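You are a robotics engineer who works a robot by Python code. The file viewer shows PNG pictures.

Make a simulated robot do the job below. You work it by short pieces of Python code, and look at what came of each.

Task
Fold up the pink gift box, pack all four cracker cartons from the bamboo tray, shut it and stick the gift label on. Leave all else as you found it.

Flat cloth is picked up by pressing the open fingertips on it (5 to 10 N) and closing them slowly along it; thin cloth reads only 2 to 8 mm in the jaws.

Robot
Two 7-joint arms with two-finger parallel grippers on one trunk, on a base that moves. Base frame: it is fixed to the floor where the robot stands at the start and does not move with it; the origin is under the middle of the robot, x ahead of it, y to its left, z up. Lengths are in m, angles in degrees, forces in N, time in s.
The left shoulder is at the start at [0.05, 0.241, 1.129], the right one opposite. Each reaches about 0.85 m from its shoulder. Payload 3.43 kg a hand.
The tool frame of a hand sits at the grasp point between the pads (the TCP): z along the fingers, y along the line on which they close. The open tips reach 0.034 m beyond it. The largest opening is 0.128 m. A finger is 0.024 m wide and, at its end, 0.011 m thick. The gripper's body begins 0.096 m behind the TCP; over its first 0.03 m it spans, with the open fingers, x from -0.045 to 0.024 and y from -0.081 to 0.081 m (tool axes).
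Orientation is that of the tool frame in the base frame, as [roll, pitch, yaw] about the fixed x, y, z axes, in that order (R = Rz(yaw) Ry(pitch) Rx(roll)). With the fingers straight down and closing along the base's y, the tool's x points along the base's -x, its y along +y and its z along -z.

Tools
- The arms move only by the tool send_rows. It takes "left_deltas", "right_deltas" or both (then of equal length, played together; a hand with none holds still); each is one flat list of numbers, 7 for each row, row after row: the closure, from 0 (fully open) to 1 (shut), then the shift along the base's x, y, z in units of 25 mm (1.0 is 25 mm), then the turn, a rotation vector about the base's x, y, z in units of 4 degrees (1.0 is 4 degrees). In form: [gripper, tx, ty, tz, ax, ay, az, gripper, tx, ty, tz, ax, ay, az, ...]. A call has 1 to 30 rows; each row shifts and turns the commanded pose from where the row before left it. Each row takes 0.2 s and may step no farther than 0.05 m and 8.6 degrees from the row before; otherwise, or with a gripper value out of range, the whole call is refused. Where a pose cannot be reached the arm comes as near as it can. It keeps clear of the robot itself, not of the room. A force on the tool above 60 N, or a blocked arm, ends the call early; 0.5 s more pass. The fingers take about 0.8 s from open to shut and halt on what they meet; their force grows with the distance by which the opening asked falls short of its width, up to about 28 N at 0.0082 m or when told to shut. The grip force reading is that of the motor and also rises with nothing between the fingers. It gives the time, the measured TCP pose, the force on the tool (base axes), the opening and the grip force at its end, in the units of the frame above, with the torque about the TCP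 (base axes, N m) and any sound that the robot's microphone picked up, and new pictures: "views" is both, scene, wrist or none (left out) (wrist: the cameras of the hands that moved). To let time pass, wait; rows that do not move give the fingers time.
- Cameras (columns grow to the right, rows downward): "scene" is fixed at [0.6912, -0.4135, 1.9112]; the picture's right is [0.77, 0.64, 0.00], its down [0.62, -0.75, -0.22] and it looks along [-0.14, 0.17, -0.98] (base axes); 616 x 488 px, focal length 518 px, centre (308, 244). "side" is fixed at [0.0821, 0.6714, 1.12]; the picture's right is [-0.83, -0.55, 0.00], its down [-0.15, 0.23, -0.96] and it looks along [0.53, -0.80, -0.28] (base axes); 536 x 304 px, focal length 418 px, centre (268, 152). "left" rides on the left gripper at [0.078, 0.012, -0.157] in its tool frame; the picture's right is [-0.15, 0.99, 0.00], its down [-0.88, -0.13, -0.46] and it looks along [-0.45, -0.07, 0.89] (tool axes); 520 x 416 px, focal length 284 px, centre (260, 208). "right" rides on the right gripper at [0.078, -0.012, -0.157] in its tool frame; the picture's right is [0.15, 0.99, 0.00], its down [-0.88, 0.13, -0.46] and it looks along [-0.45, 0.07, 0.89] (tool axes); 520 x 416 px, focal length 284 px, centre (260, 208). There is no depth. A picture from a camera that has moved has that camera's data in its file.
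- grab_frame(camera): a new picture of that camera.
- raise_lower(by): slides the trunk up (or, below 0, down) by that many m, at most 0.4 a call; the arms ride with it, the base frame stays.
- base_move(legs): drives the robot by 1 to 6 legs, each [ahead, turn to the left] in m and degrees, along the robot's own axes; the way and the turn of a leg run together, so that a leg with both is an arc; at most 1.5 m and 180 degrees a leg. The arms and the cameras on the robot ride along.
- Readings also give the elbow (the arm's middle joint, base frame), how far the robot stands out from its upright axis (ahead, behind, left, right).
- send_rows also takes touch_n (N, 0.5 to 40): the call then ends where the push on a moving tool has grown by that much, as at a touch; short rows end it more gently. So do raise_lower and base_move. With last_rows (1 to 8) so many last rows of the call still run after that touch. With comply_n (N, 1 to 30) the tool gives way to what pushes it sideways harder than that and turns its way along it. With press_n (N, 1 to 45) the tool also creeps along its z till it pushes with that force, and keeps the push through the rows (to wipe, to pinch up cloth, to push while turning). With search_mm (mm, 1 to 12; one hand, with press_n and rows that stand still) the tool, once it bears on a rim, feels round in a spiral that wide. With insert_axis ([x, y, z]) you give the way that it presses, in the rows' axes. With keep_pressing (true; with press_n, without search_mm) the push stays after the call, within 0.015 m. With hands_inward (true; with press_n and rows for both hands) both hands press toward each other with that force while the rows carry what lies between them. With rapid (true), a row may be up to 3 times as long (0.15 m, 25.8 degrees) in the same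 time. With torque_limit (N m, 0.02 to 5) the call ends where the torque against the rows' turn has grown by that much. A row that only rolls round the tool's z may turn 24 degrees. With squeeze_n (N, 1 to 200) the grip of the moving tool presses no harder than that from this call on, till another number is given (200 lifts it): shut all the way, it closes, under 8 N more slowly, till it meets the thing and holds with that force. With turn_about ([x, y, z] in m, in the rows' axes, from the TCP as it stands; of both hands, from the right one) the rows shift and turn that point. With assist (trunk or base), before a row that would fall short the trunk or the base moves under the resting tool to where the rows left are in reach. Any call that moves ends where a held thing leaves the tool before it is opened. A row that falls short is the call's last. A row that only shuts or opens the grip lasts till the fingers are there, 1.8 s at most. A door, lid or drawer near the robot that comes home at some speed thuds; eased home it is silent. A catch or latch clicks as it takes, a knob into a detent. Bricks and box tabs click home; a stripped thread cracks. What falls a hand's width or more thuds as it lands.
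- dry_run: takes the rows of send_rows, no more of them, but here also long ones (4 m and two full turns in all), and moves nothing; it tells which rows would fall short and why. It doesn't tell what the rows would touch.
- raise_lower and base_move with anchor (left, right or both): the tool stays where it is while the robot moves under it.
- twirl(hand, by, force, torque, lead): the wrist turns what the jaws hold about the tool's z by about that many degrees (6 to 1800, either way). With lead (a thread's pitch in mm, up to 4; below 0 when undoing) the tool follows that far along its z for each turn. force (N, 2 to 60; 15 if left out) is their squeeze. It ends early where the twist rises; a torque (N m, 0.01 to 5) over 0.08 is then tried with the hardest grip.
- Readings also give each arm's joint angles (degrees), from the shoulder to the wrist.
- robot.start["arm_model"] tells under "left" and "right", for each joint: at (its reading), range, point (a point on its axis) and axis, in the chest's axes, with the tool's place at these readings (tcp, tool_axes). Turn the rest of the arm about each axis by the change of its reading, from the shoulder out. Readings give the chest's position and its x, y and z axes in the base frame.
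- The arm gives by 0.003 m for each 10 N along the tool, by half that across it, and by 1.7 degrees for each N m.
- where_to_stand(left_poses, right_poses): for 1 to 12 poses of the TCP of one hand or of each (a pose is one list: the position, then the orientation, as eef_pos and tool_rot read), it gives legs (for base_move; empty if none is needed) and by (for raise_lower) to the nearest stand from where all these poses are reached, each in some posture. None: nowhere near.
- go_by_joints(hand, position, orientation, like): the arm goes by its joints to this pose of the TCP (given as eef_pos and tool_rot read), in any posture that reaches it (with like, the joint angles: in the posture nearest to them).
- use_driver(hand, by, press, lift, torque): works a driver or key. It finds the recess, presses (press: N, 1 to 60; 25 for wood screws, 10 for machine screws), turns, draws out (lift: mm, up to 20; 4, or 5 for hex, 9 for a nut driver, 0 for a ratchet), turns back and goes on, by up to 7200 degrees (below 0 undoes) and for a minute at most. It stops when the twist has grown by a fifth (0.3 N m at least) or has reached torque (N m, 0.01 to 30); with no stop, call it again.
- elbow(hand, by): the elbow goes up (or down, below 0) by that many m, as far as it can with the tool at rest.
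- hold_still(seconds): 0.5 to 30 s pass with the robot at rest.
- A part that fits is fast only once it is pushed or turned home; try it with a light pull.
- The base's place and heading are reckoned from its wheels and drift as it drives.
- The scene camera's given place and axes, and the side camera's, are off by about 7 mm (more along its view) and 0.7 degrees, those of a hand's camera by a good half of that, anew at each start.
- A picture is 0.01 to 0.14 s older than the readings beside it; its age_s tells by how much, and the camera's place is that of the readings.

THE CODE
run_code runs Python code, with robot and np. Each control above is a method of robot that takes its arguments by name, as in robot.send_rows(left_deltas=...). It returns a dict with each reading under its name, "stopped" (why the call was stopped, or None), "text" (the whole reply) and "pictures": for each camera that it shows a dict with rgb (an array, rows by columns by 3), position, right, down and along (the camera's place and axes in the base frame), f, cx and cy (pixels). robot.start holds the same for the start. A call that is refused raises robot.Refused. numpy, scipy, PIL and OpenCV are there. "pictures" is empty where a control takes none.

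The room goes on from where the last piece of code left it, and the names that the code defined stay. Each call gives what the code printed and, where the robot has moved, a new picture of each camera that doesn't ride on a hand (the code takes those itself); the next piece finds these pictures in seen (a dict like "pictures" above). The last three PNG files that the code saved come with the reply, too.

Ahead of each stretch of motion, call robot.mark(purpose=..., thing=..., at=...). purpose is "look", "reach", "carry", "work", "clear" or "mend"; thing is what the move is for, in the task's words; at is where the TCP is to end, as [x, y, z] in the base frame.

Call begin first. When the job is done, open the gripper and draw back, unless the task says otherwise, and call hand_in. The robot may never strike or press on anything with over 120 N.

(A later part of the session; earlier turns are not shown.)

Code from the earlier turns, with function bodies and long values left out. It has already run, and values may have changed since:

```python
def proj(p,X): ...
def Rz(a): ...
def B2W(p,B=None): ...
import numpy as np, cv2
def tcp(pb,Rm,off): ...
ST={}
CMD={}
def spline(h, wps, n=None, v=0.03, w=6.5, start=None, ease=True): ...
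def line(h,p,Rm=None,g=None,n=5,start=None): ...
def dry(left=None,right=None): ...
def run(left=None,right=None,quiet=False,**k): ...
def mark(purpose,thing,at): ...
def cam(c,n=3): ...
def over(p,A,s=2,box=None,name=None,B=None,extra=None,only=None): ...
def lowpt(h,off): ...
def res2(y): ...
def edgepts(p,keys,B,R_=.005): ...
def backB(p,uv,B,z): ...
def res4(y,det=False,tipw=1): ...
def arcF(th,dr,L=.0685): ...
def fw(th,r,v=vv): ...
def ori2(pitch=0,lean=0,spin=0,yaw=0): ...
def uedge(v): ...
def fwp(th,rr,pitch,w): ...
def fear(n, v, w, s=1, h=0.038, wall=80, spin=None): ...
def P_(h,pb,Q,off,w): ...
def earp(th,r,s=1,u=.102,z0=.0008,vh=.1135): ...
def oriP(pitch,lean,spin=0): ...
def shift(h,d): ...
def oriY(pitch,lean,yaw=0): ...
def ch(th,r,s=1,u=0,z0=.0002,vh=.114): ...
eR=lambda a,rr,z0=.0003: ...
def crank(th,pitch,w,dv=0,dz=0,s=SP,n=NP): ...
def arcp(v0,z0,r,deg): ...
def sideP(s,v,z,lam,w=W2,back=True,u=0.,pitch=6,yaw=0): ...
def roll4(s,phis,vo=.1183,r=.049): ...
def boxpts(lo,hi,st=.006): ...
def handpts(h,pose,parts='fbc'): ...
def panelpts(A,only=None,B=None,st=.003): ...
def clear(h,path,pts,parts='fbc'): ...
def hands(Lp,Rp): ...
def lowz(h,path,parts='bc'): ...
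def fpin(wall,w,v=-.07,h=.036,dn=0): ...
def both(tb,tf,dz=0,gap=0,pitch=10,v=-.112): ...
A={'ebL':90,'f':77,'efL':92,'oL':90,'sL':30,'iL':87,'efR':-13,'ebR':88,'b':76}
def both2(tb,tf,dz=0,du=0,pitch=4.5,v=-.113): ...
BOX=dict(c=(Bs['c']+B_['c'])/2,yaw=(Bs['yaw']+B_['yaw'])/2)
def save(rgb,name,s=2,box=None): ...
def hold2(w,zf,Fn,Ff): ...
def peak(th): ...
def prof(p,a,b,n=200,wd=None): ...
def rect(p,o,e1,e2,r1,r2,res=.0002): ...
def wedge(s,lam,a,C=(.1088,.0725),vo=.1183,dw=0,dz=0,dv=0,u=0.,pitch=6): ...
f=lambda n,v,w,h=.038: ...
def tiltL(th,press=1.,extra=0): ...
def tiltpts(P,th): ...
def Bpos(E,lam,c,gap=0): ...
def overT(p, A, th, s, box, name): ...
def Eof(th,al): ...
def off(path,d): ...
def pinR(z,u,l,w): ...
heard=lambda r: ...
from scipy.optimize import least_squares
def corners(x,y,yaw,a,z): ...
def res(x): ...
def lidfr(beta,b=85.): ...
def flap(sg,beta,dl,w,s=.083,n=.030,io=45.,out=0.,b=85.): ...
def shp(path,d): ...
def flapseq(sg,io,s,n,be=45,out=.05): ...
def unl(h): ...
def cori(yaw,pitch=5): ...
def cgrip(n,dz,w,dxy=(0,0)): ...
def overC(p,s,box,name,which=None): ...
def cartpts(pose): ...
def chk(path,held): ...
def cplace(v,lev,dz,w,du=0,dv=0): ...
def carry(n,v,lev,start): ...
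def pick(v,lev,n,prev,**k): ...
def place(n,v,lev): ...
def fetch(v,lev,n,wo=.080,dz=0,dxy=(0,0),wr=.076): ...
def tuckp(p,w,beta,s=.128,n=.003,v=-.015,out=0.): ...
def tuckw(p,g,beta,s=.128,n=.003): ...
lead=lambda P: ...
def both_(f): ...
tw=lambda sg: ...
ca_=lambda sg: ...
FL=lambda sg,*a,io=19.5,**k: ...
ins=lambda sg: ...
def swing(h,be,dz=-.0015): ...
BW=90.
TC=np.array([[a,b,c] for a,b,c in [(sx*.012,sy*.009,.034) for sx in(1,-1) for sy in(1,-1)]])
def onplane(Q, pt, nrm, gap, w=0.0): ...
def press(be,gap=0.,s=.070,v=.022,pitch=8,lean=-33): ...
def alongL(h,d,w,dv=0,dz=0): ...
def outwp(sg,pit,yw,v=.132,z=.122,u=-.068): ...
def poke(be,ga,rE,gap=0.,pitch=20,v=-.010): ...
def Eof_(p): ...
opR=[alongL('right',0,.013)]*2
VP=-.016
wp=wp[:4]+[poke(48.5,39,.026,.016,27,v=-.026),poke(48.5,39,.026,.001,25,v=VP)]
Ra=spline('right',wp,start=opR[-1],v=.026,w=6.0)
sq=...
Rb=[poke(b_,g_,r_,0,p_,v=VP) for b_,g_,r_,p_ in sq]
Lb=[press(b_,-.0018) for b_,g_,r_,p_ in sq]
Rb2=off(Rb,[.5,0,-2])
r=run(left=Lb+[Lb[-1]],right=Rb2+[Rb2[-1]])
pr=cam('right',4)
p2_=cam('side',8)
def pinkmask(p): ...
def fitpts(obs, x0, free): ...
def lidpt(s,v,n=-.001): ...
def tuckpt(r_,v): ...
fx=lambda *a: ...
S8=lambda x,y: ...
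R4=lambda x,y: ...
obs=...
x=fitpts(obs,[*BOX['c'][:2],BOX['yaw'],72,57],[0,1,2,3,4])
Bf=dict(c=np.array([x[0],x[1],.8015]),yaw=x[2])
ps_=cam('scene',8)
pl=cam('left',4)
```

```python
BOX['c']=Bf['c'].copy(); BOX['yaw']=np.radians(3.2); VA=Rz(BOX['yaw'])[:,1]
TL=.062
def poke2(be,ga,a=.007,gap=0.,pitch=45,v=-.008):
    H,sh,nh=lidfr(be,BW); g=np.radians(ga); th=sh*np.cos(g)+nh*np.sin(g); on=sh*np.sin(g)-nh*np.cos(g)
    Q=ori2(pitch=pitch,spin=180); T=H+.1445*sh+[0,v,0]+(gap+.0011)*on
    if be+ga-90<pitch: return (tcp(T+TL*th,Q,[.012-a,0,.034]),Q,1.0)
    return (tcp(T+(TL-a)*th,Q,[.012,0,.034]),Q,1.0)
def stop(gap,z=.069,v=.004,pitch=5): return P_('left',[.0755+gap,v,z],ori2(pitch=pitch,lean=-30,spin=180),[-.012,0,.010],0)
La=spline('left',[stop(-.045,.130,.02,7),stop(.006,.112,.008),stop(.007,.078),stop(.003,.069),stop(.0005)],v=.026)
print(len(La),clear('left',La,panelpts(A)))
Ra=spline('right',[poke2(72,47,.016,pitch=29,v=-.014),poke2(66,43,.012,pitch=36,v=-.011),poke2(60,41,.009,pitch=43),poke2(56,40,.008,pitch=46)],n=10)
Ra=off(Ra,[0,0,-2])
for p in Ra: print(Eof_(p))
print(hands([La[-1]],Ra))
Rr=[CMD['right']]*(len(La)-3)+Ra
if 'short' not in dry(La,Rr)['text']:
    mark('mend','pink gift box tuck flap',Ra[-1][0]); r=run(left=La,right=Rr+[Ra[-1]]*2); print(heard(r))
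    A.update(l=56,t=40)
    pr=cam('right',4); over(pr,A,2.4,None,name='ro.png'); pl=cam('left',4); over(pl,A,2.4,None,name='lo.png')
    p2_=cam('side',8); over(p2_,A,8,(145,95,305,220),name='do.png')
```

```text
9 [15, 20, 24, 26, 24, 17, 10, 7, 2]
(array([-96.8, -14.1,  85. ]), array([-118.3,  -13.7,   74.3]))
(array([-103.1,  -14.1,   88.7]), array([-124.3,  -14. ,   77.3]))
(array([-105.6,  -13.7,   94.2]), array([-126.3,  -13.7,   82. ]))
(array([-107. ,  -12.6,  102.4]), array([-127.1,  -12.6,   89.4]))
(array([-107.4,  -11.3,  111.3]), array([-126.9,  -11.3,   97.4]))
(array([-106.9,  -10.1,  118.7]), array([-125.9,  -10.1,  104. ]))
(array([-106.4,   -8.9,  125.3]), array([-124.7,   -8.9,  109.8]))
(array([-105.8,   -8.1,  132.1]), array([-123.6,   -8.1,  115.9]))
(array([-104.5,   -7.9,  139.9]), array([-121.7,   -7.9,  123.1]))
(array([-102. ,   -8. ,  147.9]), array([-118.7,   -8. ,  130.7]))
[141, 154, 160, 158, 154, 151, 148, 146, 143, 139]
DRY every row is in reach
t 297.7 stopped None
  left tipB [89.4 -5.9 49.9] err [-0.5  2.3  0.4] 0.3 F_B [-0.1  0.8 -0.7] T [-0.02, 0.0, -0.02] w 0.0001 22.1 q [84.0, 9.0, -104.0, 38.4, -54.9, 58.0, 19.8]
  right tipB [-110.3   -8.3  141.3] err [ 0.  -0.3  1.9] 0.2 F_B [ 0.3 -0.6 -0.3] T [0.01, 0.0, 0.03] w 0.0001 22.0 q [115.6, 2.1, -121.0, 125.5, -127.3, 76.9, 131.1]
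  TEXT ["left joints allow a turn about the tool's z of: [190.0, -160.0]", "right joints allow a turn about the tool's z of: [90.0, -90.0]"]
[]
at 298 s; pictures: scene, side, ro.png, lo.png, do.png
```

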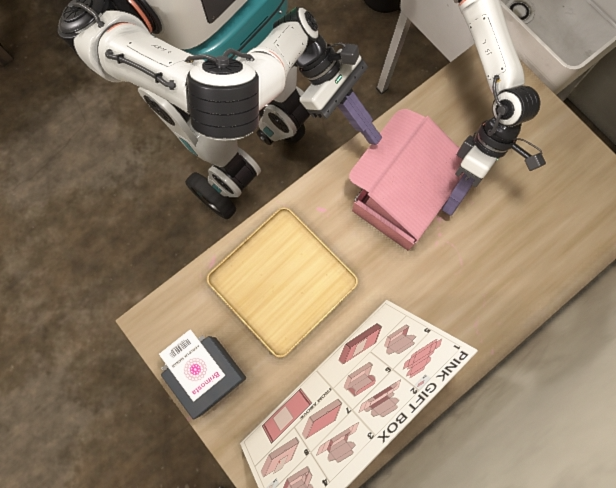

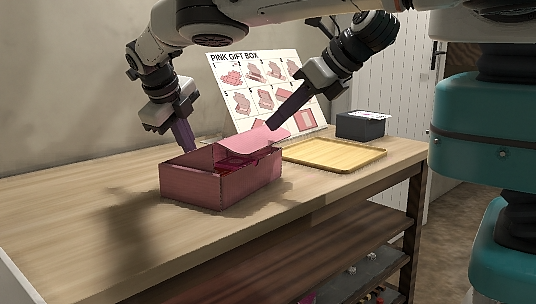

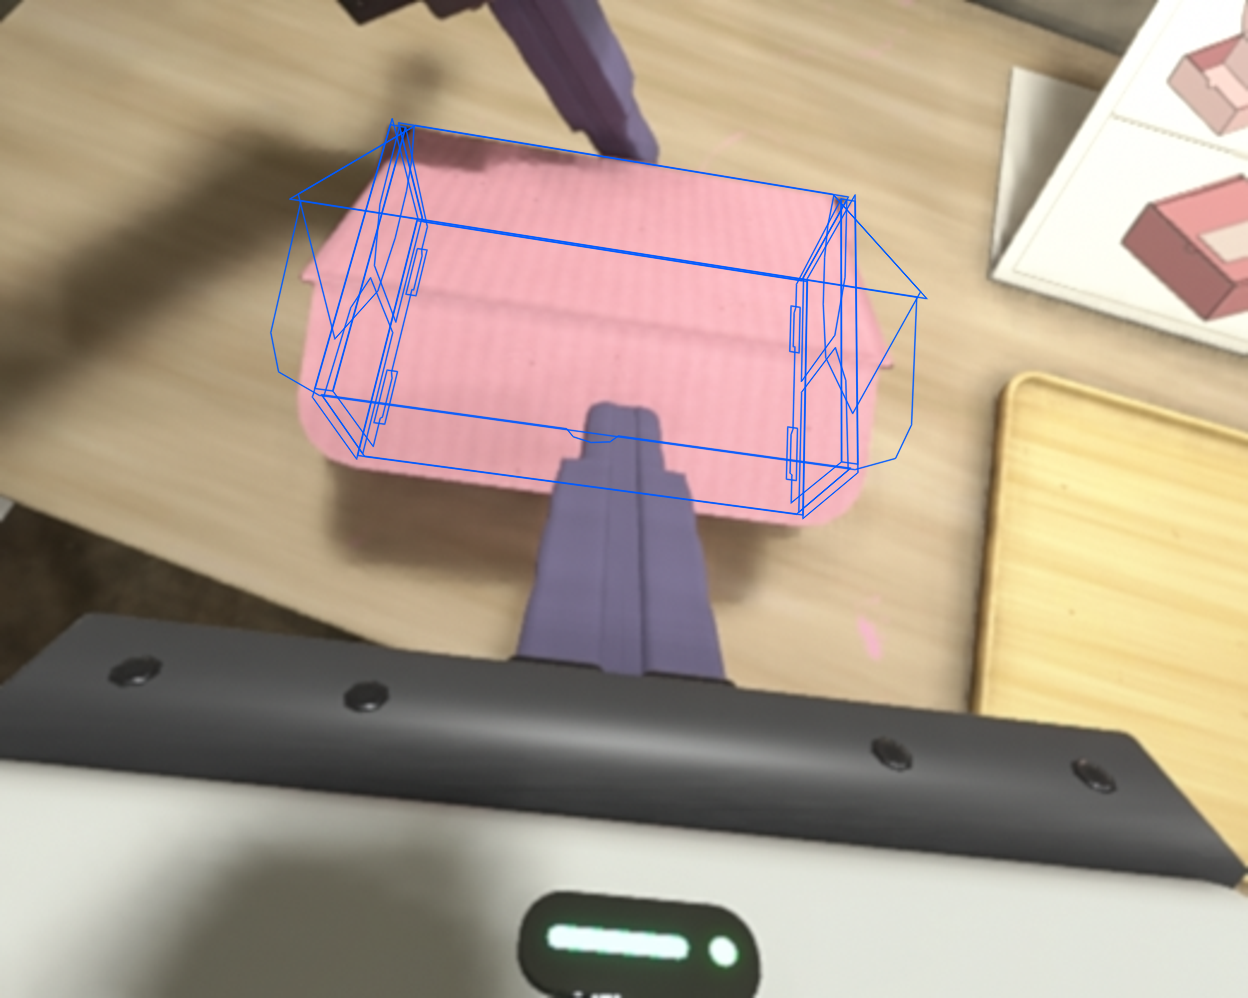

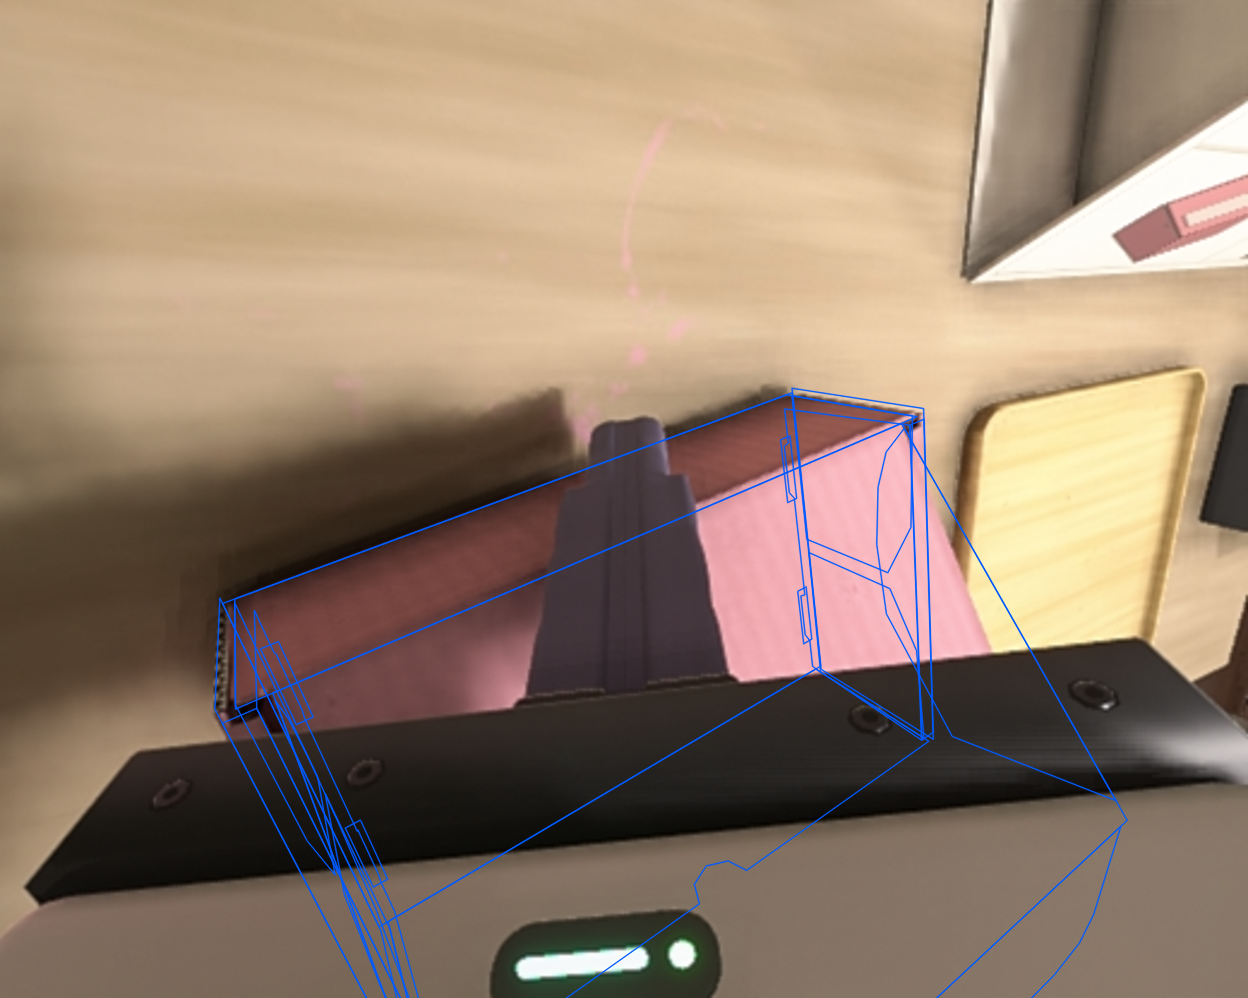

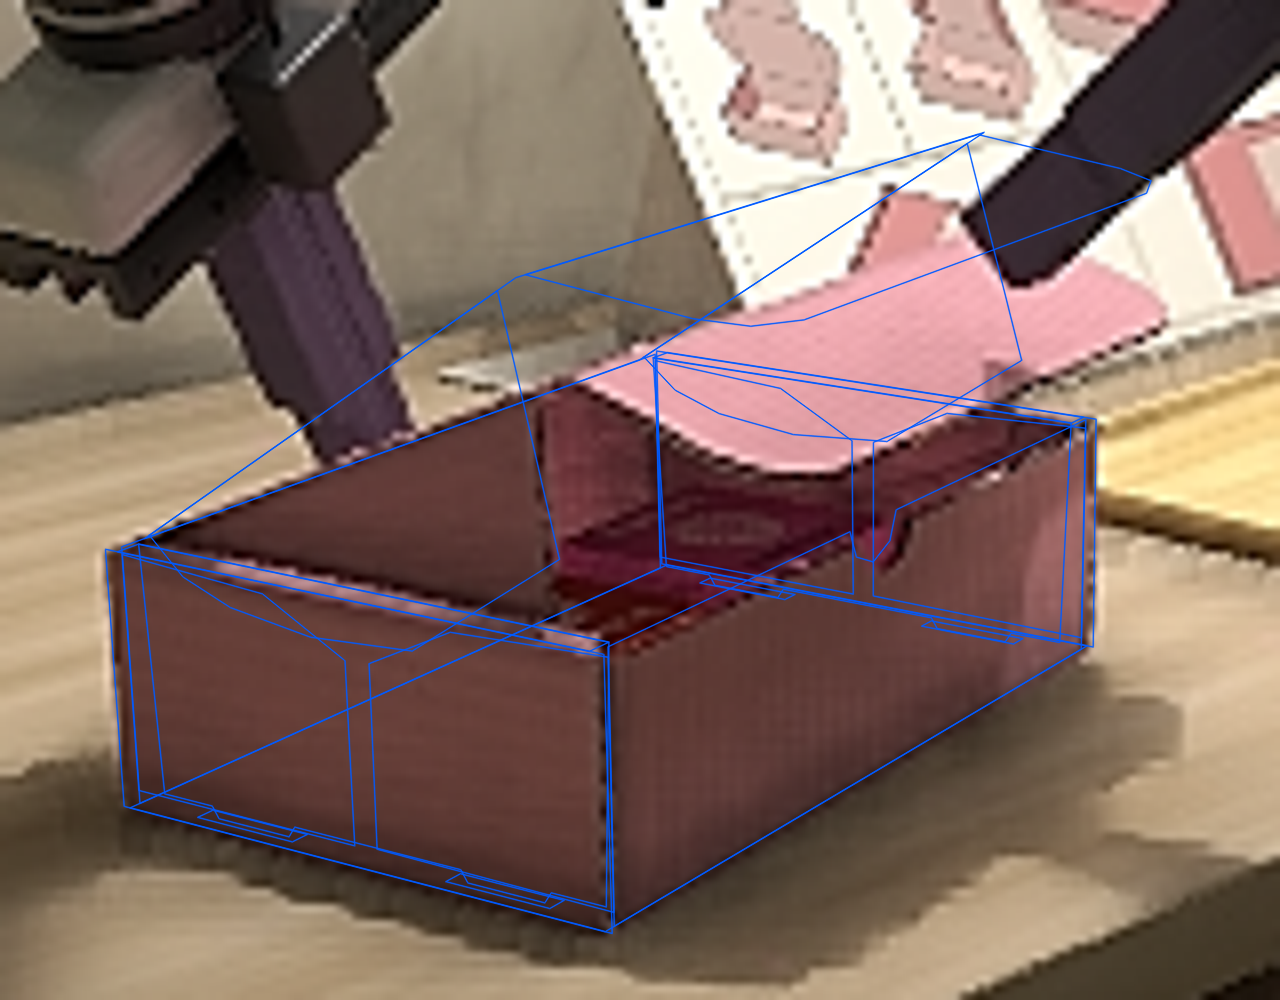

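```python
import inspect, linecache
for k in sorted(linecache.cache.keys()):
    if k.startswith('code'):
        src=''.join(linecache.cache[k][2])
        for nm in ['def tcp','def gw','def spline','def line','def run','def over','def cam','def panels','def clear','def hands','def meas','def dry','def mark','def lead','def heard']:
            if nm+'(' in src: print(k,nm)
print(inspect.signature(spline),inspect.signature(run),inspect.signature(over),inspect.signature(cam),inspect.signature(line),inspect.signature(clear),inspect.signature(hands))
print(TC,TL)
ps=cam('side',4); pc=cam('scene',4); pl=cam('left',4); pr=cam('right',4)
save(ps['rgb'],'a.png',2.5); save(pl['rgb'],'b.png',2); save(pr['rgb'],'c.png',2)
```

```text
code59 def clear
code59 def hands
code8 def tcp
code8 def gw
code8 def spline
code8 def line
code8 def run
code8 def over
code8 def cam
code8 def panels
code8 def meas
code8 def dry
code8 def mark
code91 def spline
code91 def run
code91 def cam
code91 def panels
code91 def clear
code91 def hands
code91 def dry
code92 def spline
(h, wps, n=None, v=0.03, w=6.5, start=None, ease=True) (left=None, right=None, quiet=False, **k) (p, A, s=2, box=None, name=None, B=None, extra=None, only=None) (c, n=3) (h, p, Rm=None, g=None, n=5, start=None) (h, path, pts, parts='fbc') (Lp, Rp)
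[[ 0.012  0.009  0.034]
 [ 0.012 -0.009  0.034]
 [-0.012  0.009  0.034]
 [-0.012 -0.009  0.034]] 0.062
at 298 s; pictures: a.png, b.png, c.png
```

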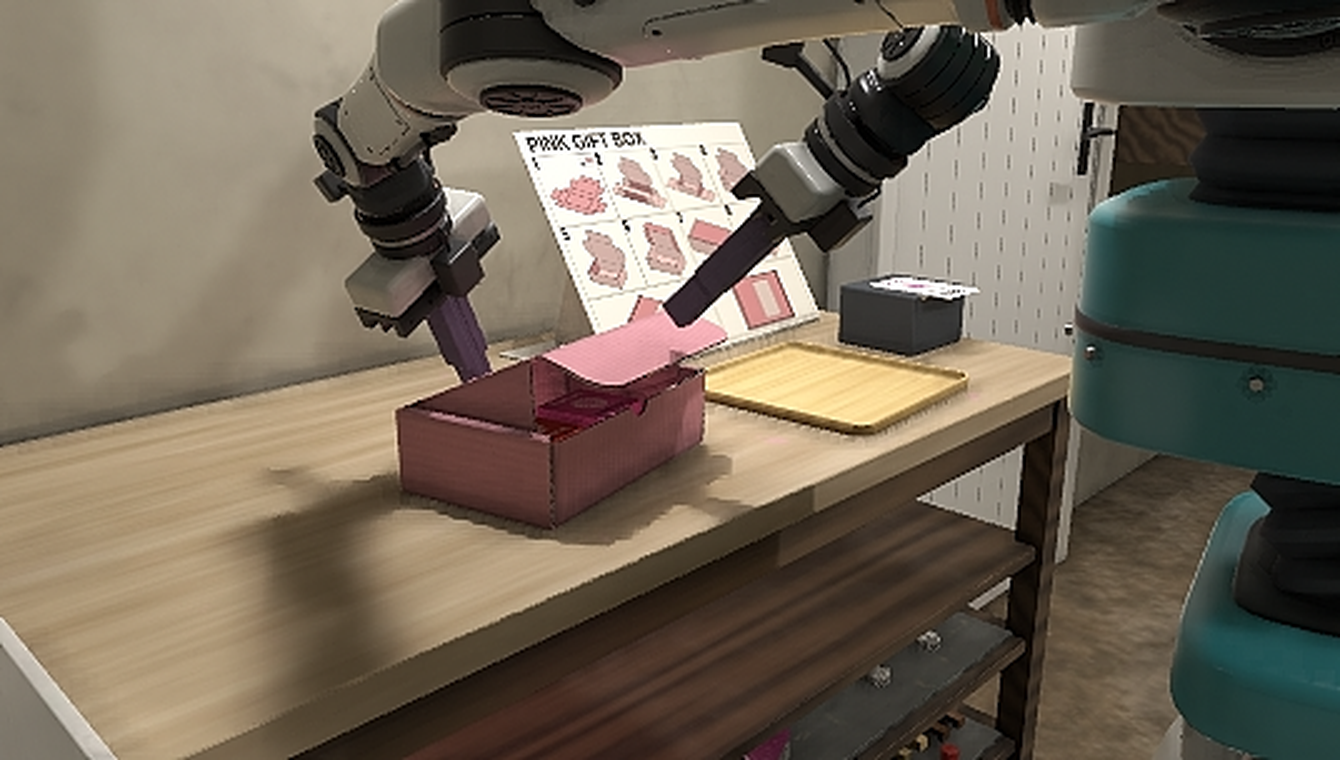

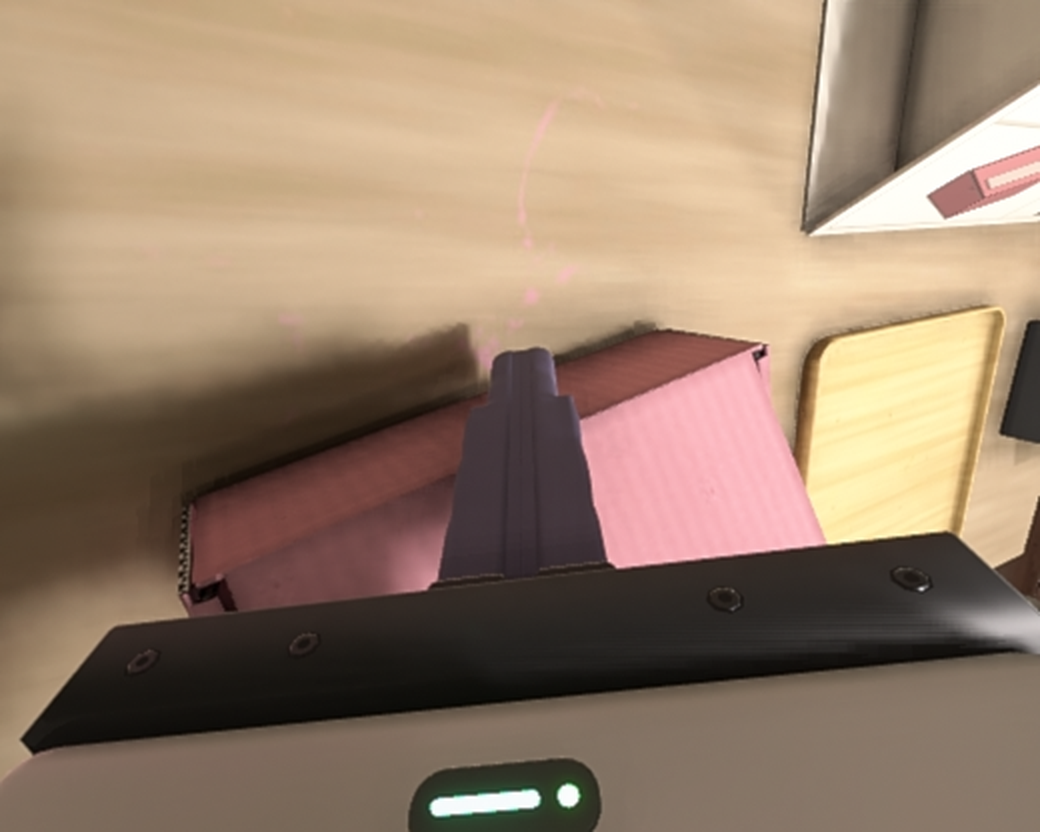

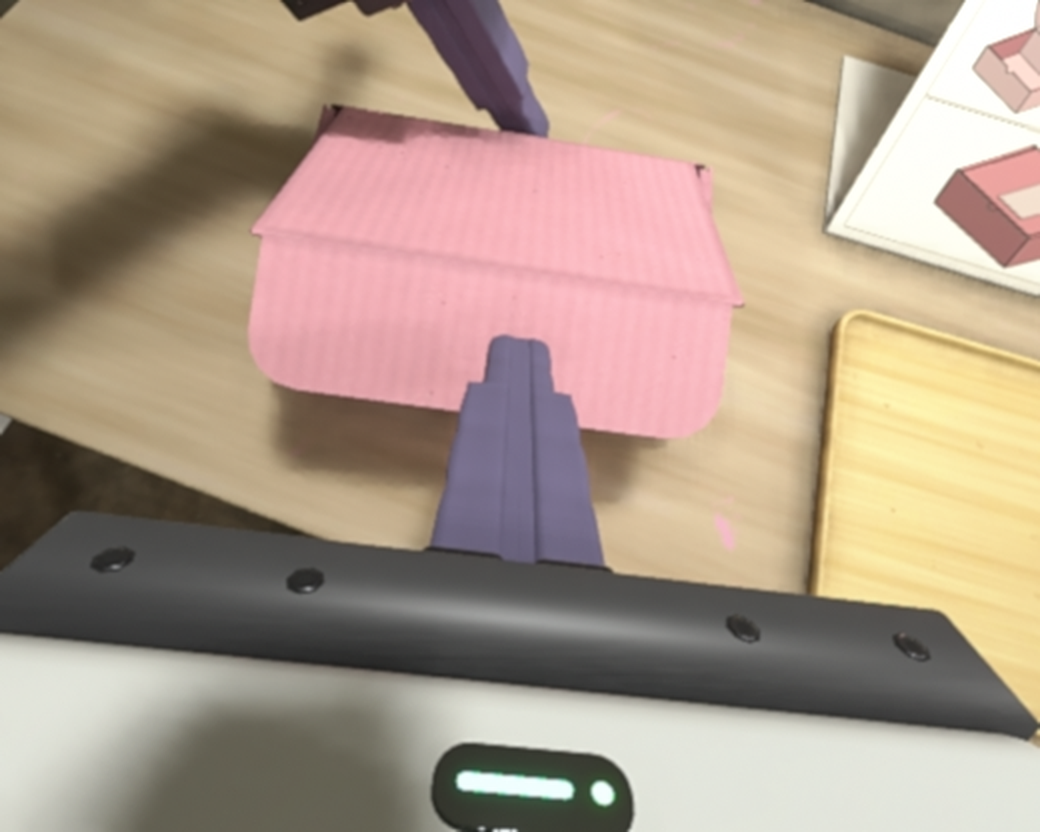

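```python
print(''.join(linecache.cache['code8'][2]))
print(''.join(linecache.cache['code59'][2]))
A.update(l=68.5,t=40)
over(ps,A,5,(140,110,310,225),name='a.png'); over(pr,A,3,(100,30,400,240),name='b.png'); over(pc,A,4,(250,60,470,280),name='c.png')
```

```text
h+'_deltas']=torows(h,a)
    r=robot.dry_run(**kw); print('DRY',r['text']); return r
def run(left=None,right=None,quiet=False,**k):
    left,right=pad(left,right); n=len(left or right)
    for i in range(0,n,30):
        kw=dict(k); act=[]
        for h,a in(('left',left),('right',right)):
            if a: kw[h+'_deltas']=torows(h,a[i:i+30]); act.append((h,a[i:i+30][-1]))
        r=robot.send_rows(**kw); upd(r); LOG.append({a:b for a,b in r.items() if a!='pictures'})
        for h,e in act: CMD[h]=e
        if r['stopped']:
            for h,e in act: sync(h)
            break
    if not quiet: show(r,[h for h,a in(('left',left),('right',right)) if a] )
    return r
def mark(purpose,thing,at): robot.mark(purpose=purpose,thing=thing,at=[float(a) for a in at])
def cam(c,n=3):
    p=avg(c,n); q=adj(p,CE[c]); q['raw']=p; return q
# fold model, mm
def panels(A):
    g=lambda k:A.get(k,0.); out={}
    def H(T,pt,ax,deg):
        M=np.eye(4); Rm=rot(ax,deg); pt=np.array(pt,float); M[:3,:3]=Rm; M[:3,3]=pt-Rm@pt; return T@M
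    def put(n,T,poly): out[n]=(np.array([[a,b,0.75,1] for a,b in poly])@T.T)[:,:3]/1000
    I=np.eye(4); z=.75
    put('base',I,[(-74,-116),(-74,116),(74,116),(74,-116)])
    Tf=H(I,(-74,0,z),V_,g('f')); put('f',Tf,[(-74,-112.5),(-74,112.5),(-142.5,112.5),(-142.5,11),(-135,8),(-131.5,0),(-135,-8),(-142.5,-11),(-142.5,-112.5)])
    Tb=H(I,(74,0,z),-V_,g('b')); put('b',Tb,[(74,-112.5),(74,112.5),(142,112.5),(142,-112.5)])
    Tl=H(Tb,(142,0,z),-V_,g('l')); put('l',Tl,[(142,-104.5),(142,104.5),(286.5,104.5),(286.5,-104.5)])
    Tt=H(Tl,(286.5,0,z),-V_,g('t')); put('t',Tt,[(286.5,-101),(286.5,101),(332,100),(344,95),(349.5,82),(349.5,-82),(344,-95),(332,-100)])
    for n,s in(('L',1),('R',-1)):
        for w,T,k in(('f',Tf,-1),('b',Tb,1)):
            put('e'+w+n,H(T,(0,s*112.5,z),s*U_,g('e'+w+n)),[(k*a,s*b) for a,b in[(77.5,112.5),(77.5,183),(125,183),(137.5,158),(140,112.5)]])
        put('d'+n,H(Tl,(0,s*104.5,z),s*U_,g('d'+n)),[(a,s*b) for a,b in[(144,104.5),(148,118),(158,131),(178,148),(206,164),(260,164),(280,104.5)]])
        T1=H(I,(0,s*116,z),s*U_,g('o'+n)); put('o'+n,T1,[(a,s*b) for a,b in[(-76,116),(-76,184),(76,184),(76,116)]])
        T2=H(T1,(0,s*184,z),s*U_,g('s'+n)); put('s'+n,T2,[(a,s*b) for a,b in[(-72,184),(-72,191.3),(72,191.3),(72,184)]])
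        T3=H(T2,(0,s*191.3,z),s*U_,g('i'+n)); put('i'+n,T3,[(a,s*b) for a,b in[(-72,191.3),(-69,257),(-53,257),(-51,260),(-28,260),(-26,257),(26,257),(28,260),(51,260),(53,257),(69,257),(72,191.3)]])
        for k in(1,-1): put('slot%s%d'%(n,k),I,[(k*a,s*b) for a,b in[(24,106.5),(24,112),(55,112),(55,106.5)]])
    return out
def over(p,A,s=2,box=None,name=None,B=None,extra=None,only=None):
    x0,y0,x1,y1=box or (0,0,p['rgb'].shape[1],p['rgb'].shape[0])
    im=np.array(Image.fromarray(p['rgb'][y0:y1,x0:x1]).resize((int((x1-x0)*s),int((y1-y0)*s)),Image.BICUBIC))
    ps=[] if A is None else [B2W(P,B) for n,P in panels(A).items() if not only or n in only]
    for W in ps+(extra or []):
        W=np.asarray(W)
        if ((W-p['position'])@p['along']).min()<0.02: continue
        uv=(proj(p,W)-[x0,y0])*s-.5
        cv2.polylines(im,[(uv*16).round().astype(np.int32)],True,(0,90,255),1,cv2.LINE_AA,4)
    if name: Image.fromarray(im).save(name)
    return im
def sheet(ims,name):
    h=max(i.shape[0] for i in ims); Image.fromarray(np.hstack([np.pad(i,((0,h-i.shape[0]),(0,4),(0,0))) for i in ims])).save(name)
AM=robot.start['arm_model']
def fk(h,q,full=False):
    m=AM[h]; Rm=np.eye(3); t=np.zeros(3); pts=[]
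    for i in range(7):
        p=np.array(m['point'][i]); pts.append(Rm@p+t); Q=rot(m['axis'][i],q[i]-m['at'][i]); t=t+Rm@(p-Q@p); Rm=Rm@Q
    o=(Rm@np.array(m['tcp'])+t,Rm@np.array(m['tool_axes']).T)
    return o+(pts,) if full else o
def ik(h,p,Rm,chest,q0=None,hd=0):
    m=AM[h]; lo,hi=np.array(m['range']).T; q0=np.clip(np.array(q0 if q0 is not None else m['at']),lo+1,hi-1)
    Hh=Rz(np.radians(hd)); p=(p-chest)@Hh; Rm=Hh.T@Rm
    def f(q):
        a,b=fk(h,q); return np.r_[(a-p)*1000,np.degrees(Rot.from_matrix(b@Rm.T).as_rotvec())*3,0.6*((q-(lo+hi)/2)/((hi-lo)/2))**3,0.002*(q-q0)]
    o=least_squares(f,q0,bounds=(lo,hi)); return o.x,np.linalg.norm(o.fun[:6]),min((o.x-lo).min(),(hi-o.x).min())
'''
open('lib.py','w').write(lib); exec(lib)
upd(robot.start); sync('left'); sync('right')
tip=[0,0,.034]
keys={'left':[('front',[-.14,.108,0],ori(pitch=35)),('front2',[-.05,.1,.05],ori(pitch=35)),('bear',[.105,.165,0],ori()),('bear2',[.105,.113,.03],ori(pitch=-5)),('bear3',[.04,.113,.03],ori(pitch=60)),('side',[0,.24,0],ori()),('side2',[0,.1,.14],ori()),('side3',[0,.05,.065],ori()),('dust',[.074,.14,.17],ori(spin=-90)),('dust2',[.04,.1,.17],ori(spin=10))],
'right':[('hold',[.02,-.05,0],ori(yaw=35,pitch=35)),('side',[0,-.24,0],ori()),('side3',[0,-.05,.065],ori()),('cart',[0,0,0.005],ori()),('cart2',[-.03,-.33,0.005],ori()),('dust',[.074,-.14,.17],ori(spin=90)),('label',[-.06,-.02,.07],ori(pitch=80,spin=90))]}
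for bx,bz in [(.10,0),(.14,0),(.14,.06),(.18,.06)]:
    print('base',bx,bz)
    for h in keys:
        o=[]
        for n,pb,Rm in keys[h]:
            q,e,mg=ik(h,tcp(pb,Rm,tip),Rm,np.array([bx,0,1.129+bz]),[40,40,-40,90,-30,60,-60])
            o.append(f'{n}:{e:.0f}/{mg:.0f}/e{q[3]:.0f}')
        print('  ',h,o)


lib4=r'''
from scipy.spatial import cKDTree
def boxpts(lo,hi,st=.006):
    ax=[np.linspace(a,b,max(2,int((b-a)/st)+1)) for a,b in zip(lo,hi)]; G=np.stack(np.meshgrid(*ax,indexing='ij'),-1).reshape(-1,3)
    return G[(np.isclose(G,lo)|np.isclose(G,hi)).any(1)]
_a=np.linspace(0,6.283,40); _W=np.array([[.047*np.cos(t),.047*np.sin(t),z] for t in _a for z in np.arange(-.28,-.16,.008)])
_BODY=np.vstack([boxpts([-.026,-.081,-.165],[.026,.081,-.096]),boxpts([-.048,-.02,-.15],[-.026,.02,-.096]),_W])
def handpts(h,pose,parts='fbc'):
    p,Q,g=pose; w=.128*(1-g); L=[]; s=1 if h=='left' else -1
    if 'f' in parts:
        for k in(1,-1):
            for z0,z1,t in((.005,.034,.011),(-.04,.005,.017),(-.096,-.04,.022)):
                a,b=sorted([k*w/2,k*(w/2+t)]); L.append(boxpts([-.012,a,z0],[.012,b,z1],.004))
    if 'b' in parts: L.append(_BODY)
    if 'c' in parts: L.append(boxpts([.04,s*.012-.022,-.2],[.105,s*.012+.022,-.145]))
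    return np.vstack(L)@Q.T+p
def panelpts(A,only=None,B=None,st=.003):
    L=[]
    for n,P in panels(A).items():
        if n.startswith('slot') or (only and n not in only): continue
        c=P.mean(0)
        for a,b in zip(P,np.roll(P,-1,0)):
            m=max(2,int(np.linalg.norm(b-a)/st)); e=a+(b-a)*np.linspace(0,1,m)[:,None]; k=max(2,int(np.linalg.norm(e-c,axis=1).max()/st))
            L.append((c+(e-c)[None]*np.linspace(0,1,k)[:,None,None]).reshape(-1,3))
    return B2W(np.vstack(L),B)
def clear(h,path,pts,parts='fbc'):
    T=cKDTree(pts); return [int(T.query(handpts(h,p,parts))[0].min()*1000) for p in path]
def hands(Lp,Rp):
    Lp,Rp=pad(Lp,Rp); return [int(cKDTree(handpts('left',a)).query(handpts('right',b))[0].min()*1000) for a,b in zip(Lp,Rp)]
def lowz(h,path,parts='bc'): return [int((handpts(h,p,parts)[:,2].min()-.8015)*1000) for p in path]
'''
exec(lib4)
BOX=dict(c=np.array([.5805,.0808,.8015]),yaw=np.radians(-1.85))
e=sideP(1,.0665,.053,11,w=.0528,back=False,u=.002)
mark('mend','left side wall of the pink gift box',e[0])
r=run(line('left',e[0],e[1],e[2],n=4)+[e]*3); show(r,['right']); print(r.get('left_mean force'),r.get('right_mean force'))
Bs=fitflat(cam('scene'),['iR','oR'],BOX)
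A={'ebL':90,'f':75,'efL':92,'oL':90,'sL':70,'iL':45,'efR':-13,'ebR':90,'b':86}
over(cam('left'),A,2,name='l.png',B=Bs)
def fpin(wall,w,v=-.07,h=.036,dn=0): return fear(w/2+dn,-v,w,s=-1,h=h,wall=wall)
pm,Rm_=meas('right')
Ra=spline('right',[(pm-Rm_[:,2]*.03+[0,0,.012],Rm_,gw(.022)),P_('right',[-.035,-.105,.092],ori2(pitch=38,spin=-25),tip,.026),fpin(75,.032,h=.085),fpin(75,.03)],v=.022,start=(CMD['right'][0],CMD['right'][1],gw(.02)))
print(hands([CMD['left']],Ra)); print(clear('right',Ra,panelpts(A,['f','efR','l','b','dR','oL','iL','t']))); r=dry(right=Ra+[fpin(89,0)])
at 298 s; pictures: a.png, b.png, c.png
```

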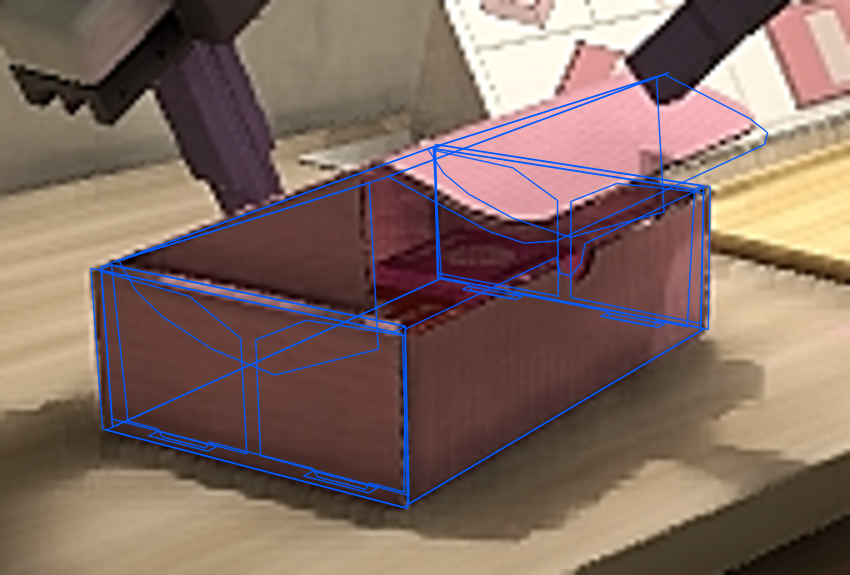

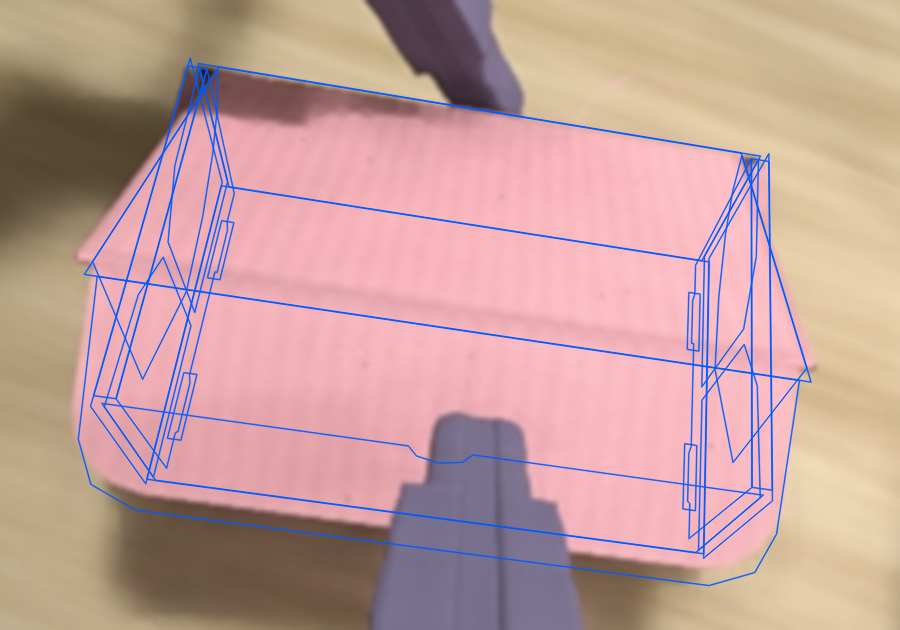

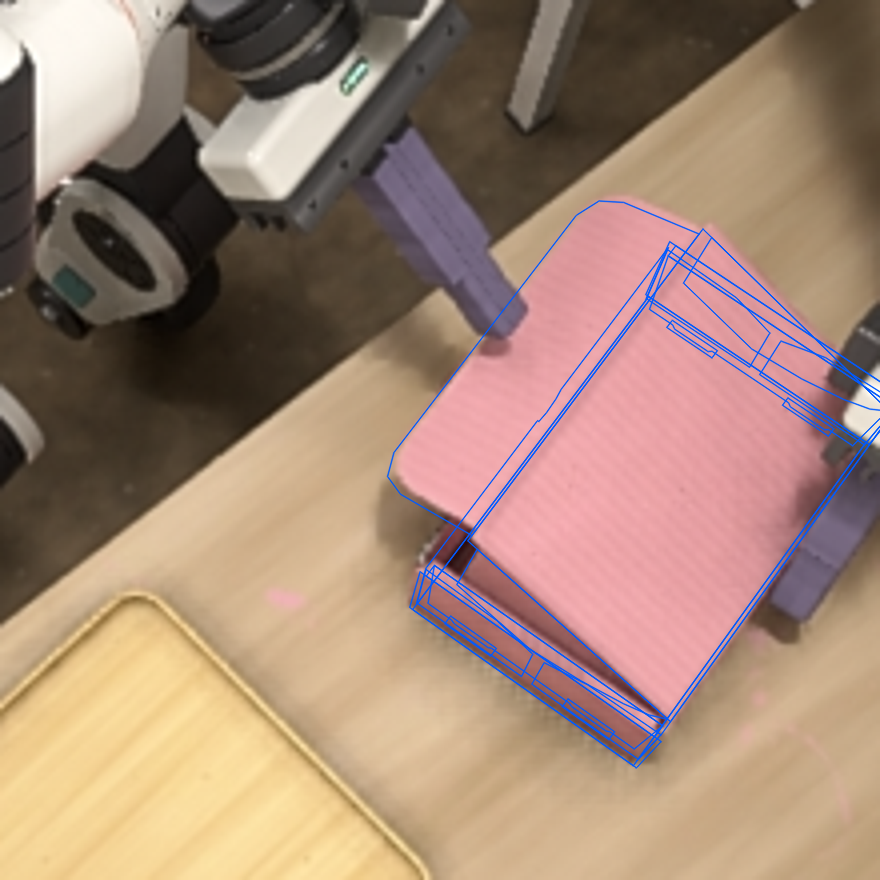

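```python
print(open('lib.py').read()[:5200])
A.update(l=65.5,t=39)
over(ps,A,5,(140,110,310,225),name='a.png',only=['l','t','f']); over(pr,A,3,(100,30,400,240),name='b.png',only=['l','t','f']); over(pc,A,4,(250,60,470,280),name='c.png',only=['l','t','f'])
for be,ga in[(65.5,39),(60,60),(58,75),(58,90),(60,104),(62,106),(68,104)]: print(be,ga,np.round(tuckpt(TL,0)(be,ga)*1000,1),np.round(tuckpt(0,0)(be,ga)*1000,1))
```

```text
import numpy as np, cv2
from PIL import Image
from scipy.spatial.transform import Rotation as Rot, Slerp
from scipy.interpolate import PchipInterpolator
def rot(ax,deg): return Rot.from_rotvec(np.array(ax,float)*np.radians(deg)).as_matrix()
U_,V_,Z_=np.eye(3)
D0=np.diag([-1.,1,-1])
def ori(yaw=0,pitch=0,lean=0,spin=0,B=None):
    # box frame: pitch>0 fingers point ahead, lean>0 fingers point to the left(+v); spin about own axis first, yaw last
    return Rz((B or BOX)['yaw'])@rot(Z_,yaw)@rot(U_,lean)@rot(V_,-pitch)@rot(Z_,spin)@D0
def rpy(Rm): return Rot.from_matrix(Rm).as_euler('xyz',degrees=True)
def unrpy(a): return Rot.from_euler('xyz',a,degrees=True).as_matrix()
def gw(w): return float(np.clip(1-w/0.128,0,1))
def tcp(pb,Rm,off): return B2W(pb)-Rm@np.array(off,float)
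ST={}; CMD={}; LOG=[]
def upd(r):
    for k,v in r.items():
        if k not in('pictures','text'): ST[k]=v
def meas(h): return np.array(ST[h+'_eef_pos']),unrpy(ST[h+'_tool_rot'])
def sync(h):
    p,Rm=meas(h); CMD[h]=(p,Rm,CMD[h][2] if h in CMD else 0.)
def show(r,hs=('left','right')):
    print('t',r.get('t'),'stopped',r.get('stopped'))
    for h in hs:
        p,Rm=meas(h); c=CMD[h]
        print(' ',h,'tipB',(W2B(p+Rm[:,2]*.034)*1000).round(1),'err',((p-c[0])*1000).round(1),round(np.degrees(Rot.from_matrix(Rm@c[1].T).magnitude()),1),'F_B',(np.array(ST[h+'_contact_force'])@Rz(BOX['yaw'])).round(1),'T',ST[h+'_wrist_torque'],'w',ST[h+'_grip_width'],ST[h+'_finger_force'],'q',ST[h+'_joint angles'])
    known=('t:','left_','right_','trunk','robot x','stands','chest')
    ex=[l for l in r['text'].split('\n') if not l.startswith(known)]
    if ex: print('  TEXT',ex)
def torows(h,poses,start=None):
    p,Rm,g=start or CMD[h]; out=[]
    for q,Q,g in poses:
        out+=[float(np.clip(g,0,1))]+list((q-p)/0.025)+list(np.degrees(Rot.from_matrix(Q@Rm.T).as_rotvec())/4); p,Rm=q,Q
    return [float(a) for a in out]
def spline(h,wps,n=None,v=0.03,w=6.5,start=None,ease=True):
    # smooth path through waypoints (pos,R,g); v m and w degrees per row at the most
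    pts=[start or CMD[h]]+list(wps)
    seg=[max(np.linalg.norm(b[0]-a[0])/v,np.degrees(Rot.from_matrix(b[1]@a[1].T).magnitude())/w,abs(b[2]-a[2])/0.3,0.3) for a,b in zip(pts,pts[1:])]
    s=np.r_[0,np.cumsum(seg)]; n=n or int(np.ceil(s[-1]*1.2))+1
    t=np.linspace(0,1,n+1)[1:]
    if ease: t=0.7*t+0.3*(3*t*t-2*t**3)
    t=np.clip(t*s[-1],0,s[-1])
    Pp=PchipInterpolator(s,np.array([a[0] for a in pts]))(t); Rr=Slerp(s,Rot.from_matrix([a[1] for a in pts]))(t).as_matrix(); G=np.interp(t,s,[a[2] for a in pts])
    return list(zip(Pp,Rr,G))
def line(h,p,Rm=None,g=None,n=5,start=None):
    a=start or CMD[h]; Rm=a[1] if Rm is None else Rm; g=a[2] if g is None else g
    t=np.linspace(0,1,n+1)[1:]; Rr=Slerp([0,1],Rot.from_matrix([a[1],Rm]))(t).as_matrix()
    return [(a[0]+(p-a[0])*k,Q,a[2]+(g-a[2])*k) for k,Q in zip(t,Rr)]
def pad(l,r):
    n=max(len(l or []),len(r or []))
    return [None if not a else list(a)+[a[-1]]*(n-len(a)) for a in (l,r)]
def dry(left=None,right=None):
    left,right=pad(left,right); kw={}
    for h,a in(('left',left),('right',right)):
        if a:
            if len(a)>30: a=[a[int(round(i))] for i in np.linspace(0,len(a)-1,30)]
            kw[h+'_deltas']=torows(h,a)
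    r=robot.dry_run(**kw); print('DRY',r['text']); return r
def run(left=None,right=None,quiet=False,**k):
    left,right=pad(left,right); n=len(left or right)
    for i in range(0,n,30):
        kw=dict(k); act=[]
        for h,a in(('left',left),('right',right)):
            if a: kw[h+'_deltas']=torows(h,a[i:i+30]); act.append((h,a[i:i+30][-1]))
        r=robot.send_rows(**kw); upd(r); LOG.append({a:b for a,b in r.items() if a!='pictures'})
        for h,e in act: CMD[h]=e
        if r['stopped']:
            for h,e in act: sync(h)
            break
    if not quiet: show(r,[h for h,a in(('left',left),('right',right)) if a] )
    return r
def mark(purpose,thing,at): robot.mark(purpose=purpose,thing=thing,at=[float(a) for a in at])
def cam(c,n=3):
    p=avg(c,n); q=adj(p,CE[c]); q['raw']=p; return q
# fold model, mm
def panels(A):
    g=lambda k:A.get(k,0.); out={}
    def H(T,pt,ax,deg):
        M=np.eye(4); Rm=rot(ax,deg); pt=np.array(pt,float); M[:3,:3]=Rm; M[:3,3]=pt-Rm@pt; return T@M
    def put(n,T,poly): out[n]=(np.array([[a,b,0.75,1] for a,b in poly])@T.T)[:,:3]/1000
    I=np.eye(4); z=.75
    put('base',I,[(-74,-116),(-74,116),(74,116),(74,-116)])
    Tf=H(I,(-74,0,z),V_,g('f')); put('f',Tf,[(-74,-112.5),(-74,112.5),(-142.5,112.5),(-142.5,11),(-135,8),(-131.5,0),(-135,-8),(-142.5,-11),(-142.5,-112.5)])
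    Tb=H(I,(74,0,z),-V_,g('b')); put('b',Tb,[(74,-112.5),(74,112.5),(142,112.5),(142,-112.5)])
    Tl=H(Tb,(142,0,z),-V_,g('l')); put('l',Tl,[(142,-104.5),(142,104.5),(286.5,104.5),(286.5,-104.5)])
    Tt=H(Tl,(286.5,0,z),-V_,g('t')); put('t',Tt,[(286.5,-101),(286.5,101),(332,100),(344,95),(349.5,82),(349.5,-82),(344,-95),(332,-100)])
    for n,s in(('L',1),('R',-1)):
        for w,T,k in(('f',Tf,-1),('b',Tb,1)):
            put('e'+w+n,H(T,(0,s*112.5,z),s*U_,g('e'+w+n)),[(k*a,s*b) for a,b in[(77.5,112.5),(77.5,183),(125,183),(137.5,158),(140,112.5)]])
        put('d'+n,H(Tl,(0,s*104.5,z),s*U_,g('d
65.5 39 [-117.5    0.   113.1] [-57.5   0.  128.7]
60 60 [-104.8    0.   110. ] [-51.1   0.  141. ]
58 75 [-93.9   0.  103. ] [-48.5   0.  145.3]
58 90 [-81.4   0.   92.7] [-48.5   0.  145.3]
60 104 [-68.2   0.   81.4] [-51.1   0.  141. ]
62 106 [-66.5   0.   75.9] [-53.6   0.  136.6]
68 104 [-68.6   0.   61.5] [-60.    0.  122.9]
at 298 s; pictures: a.png, b.png, c.png
```

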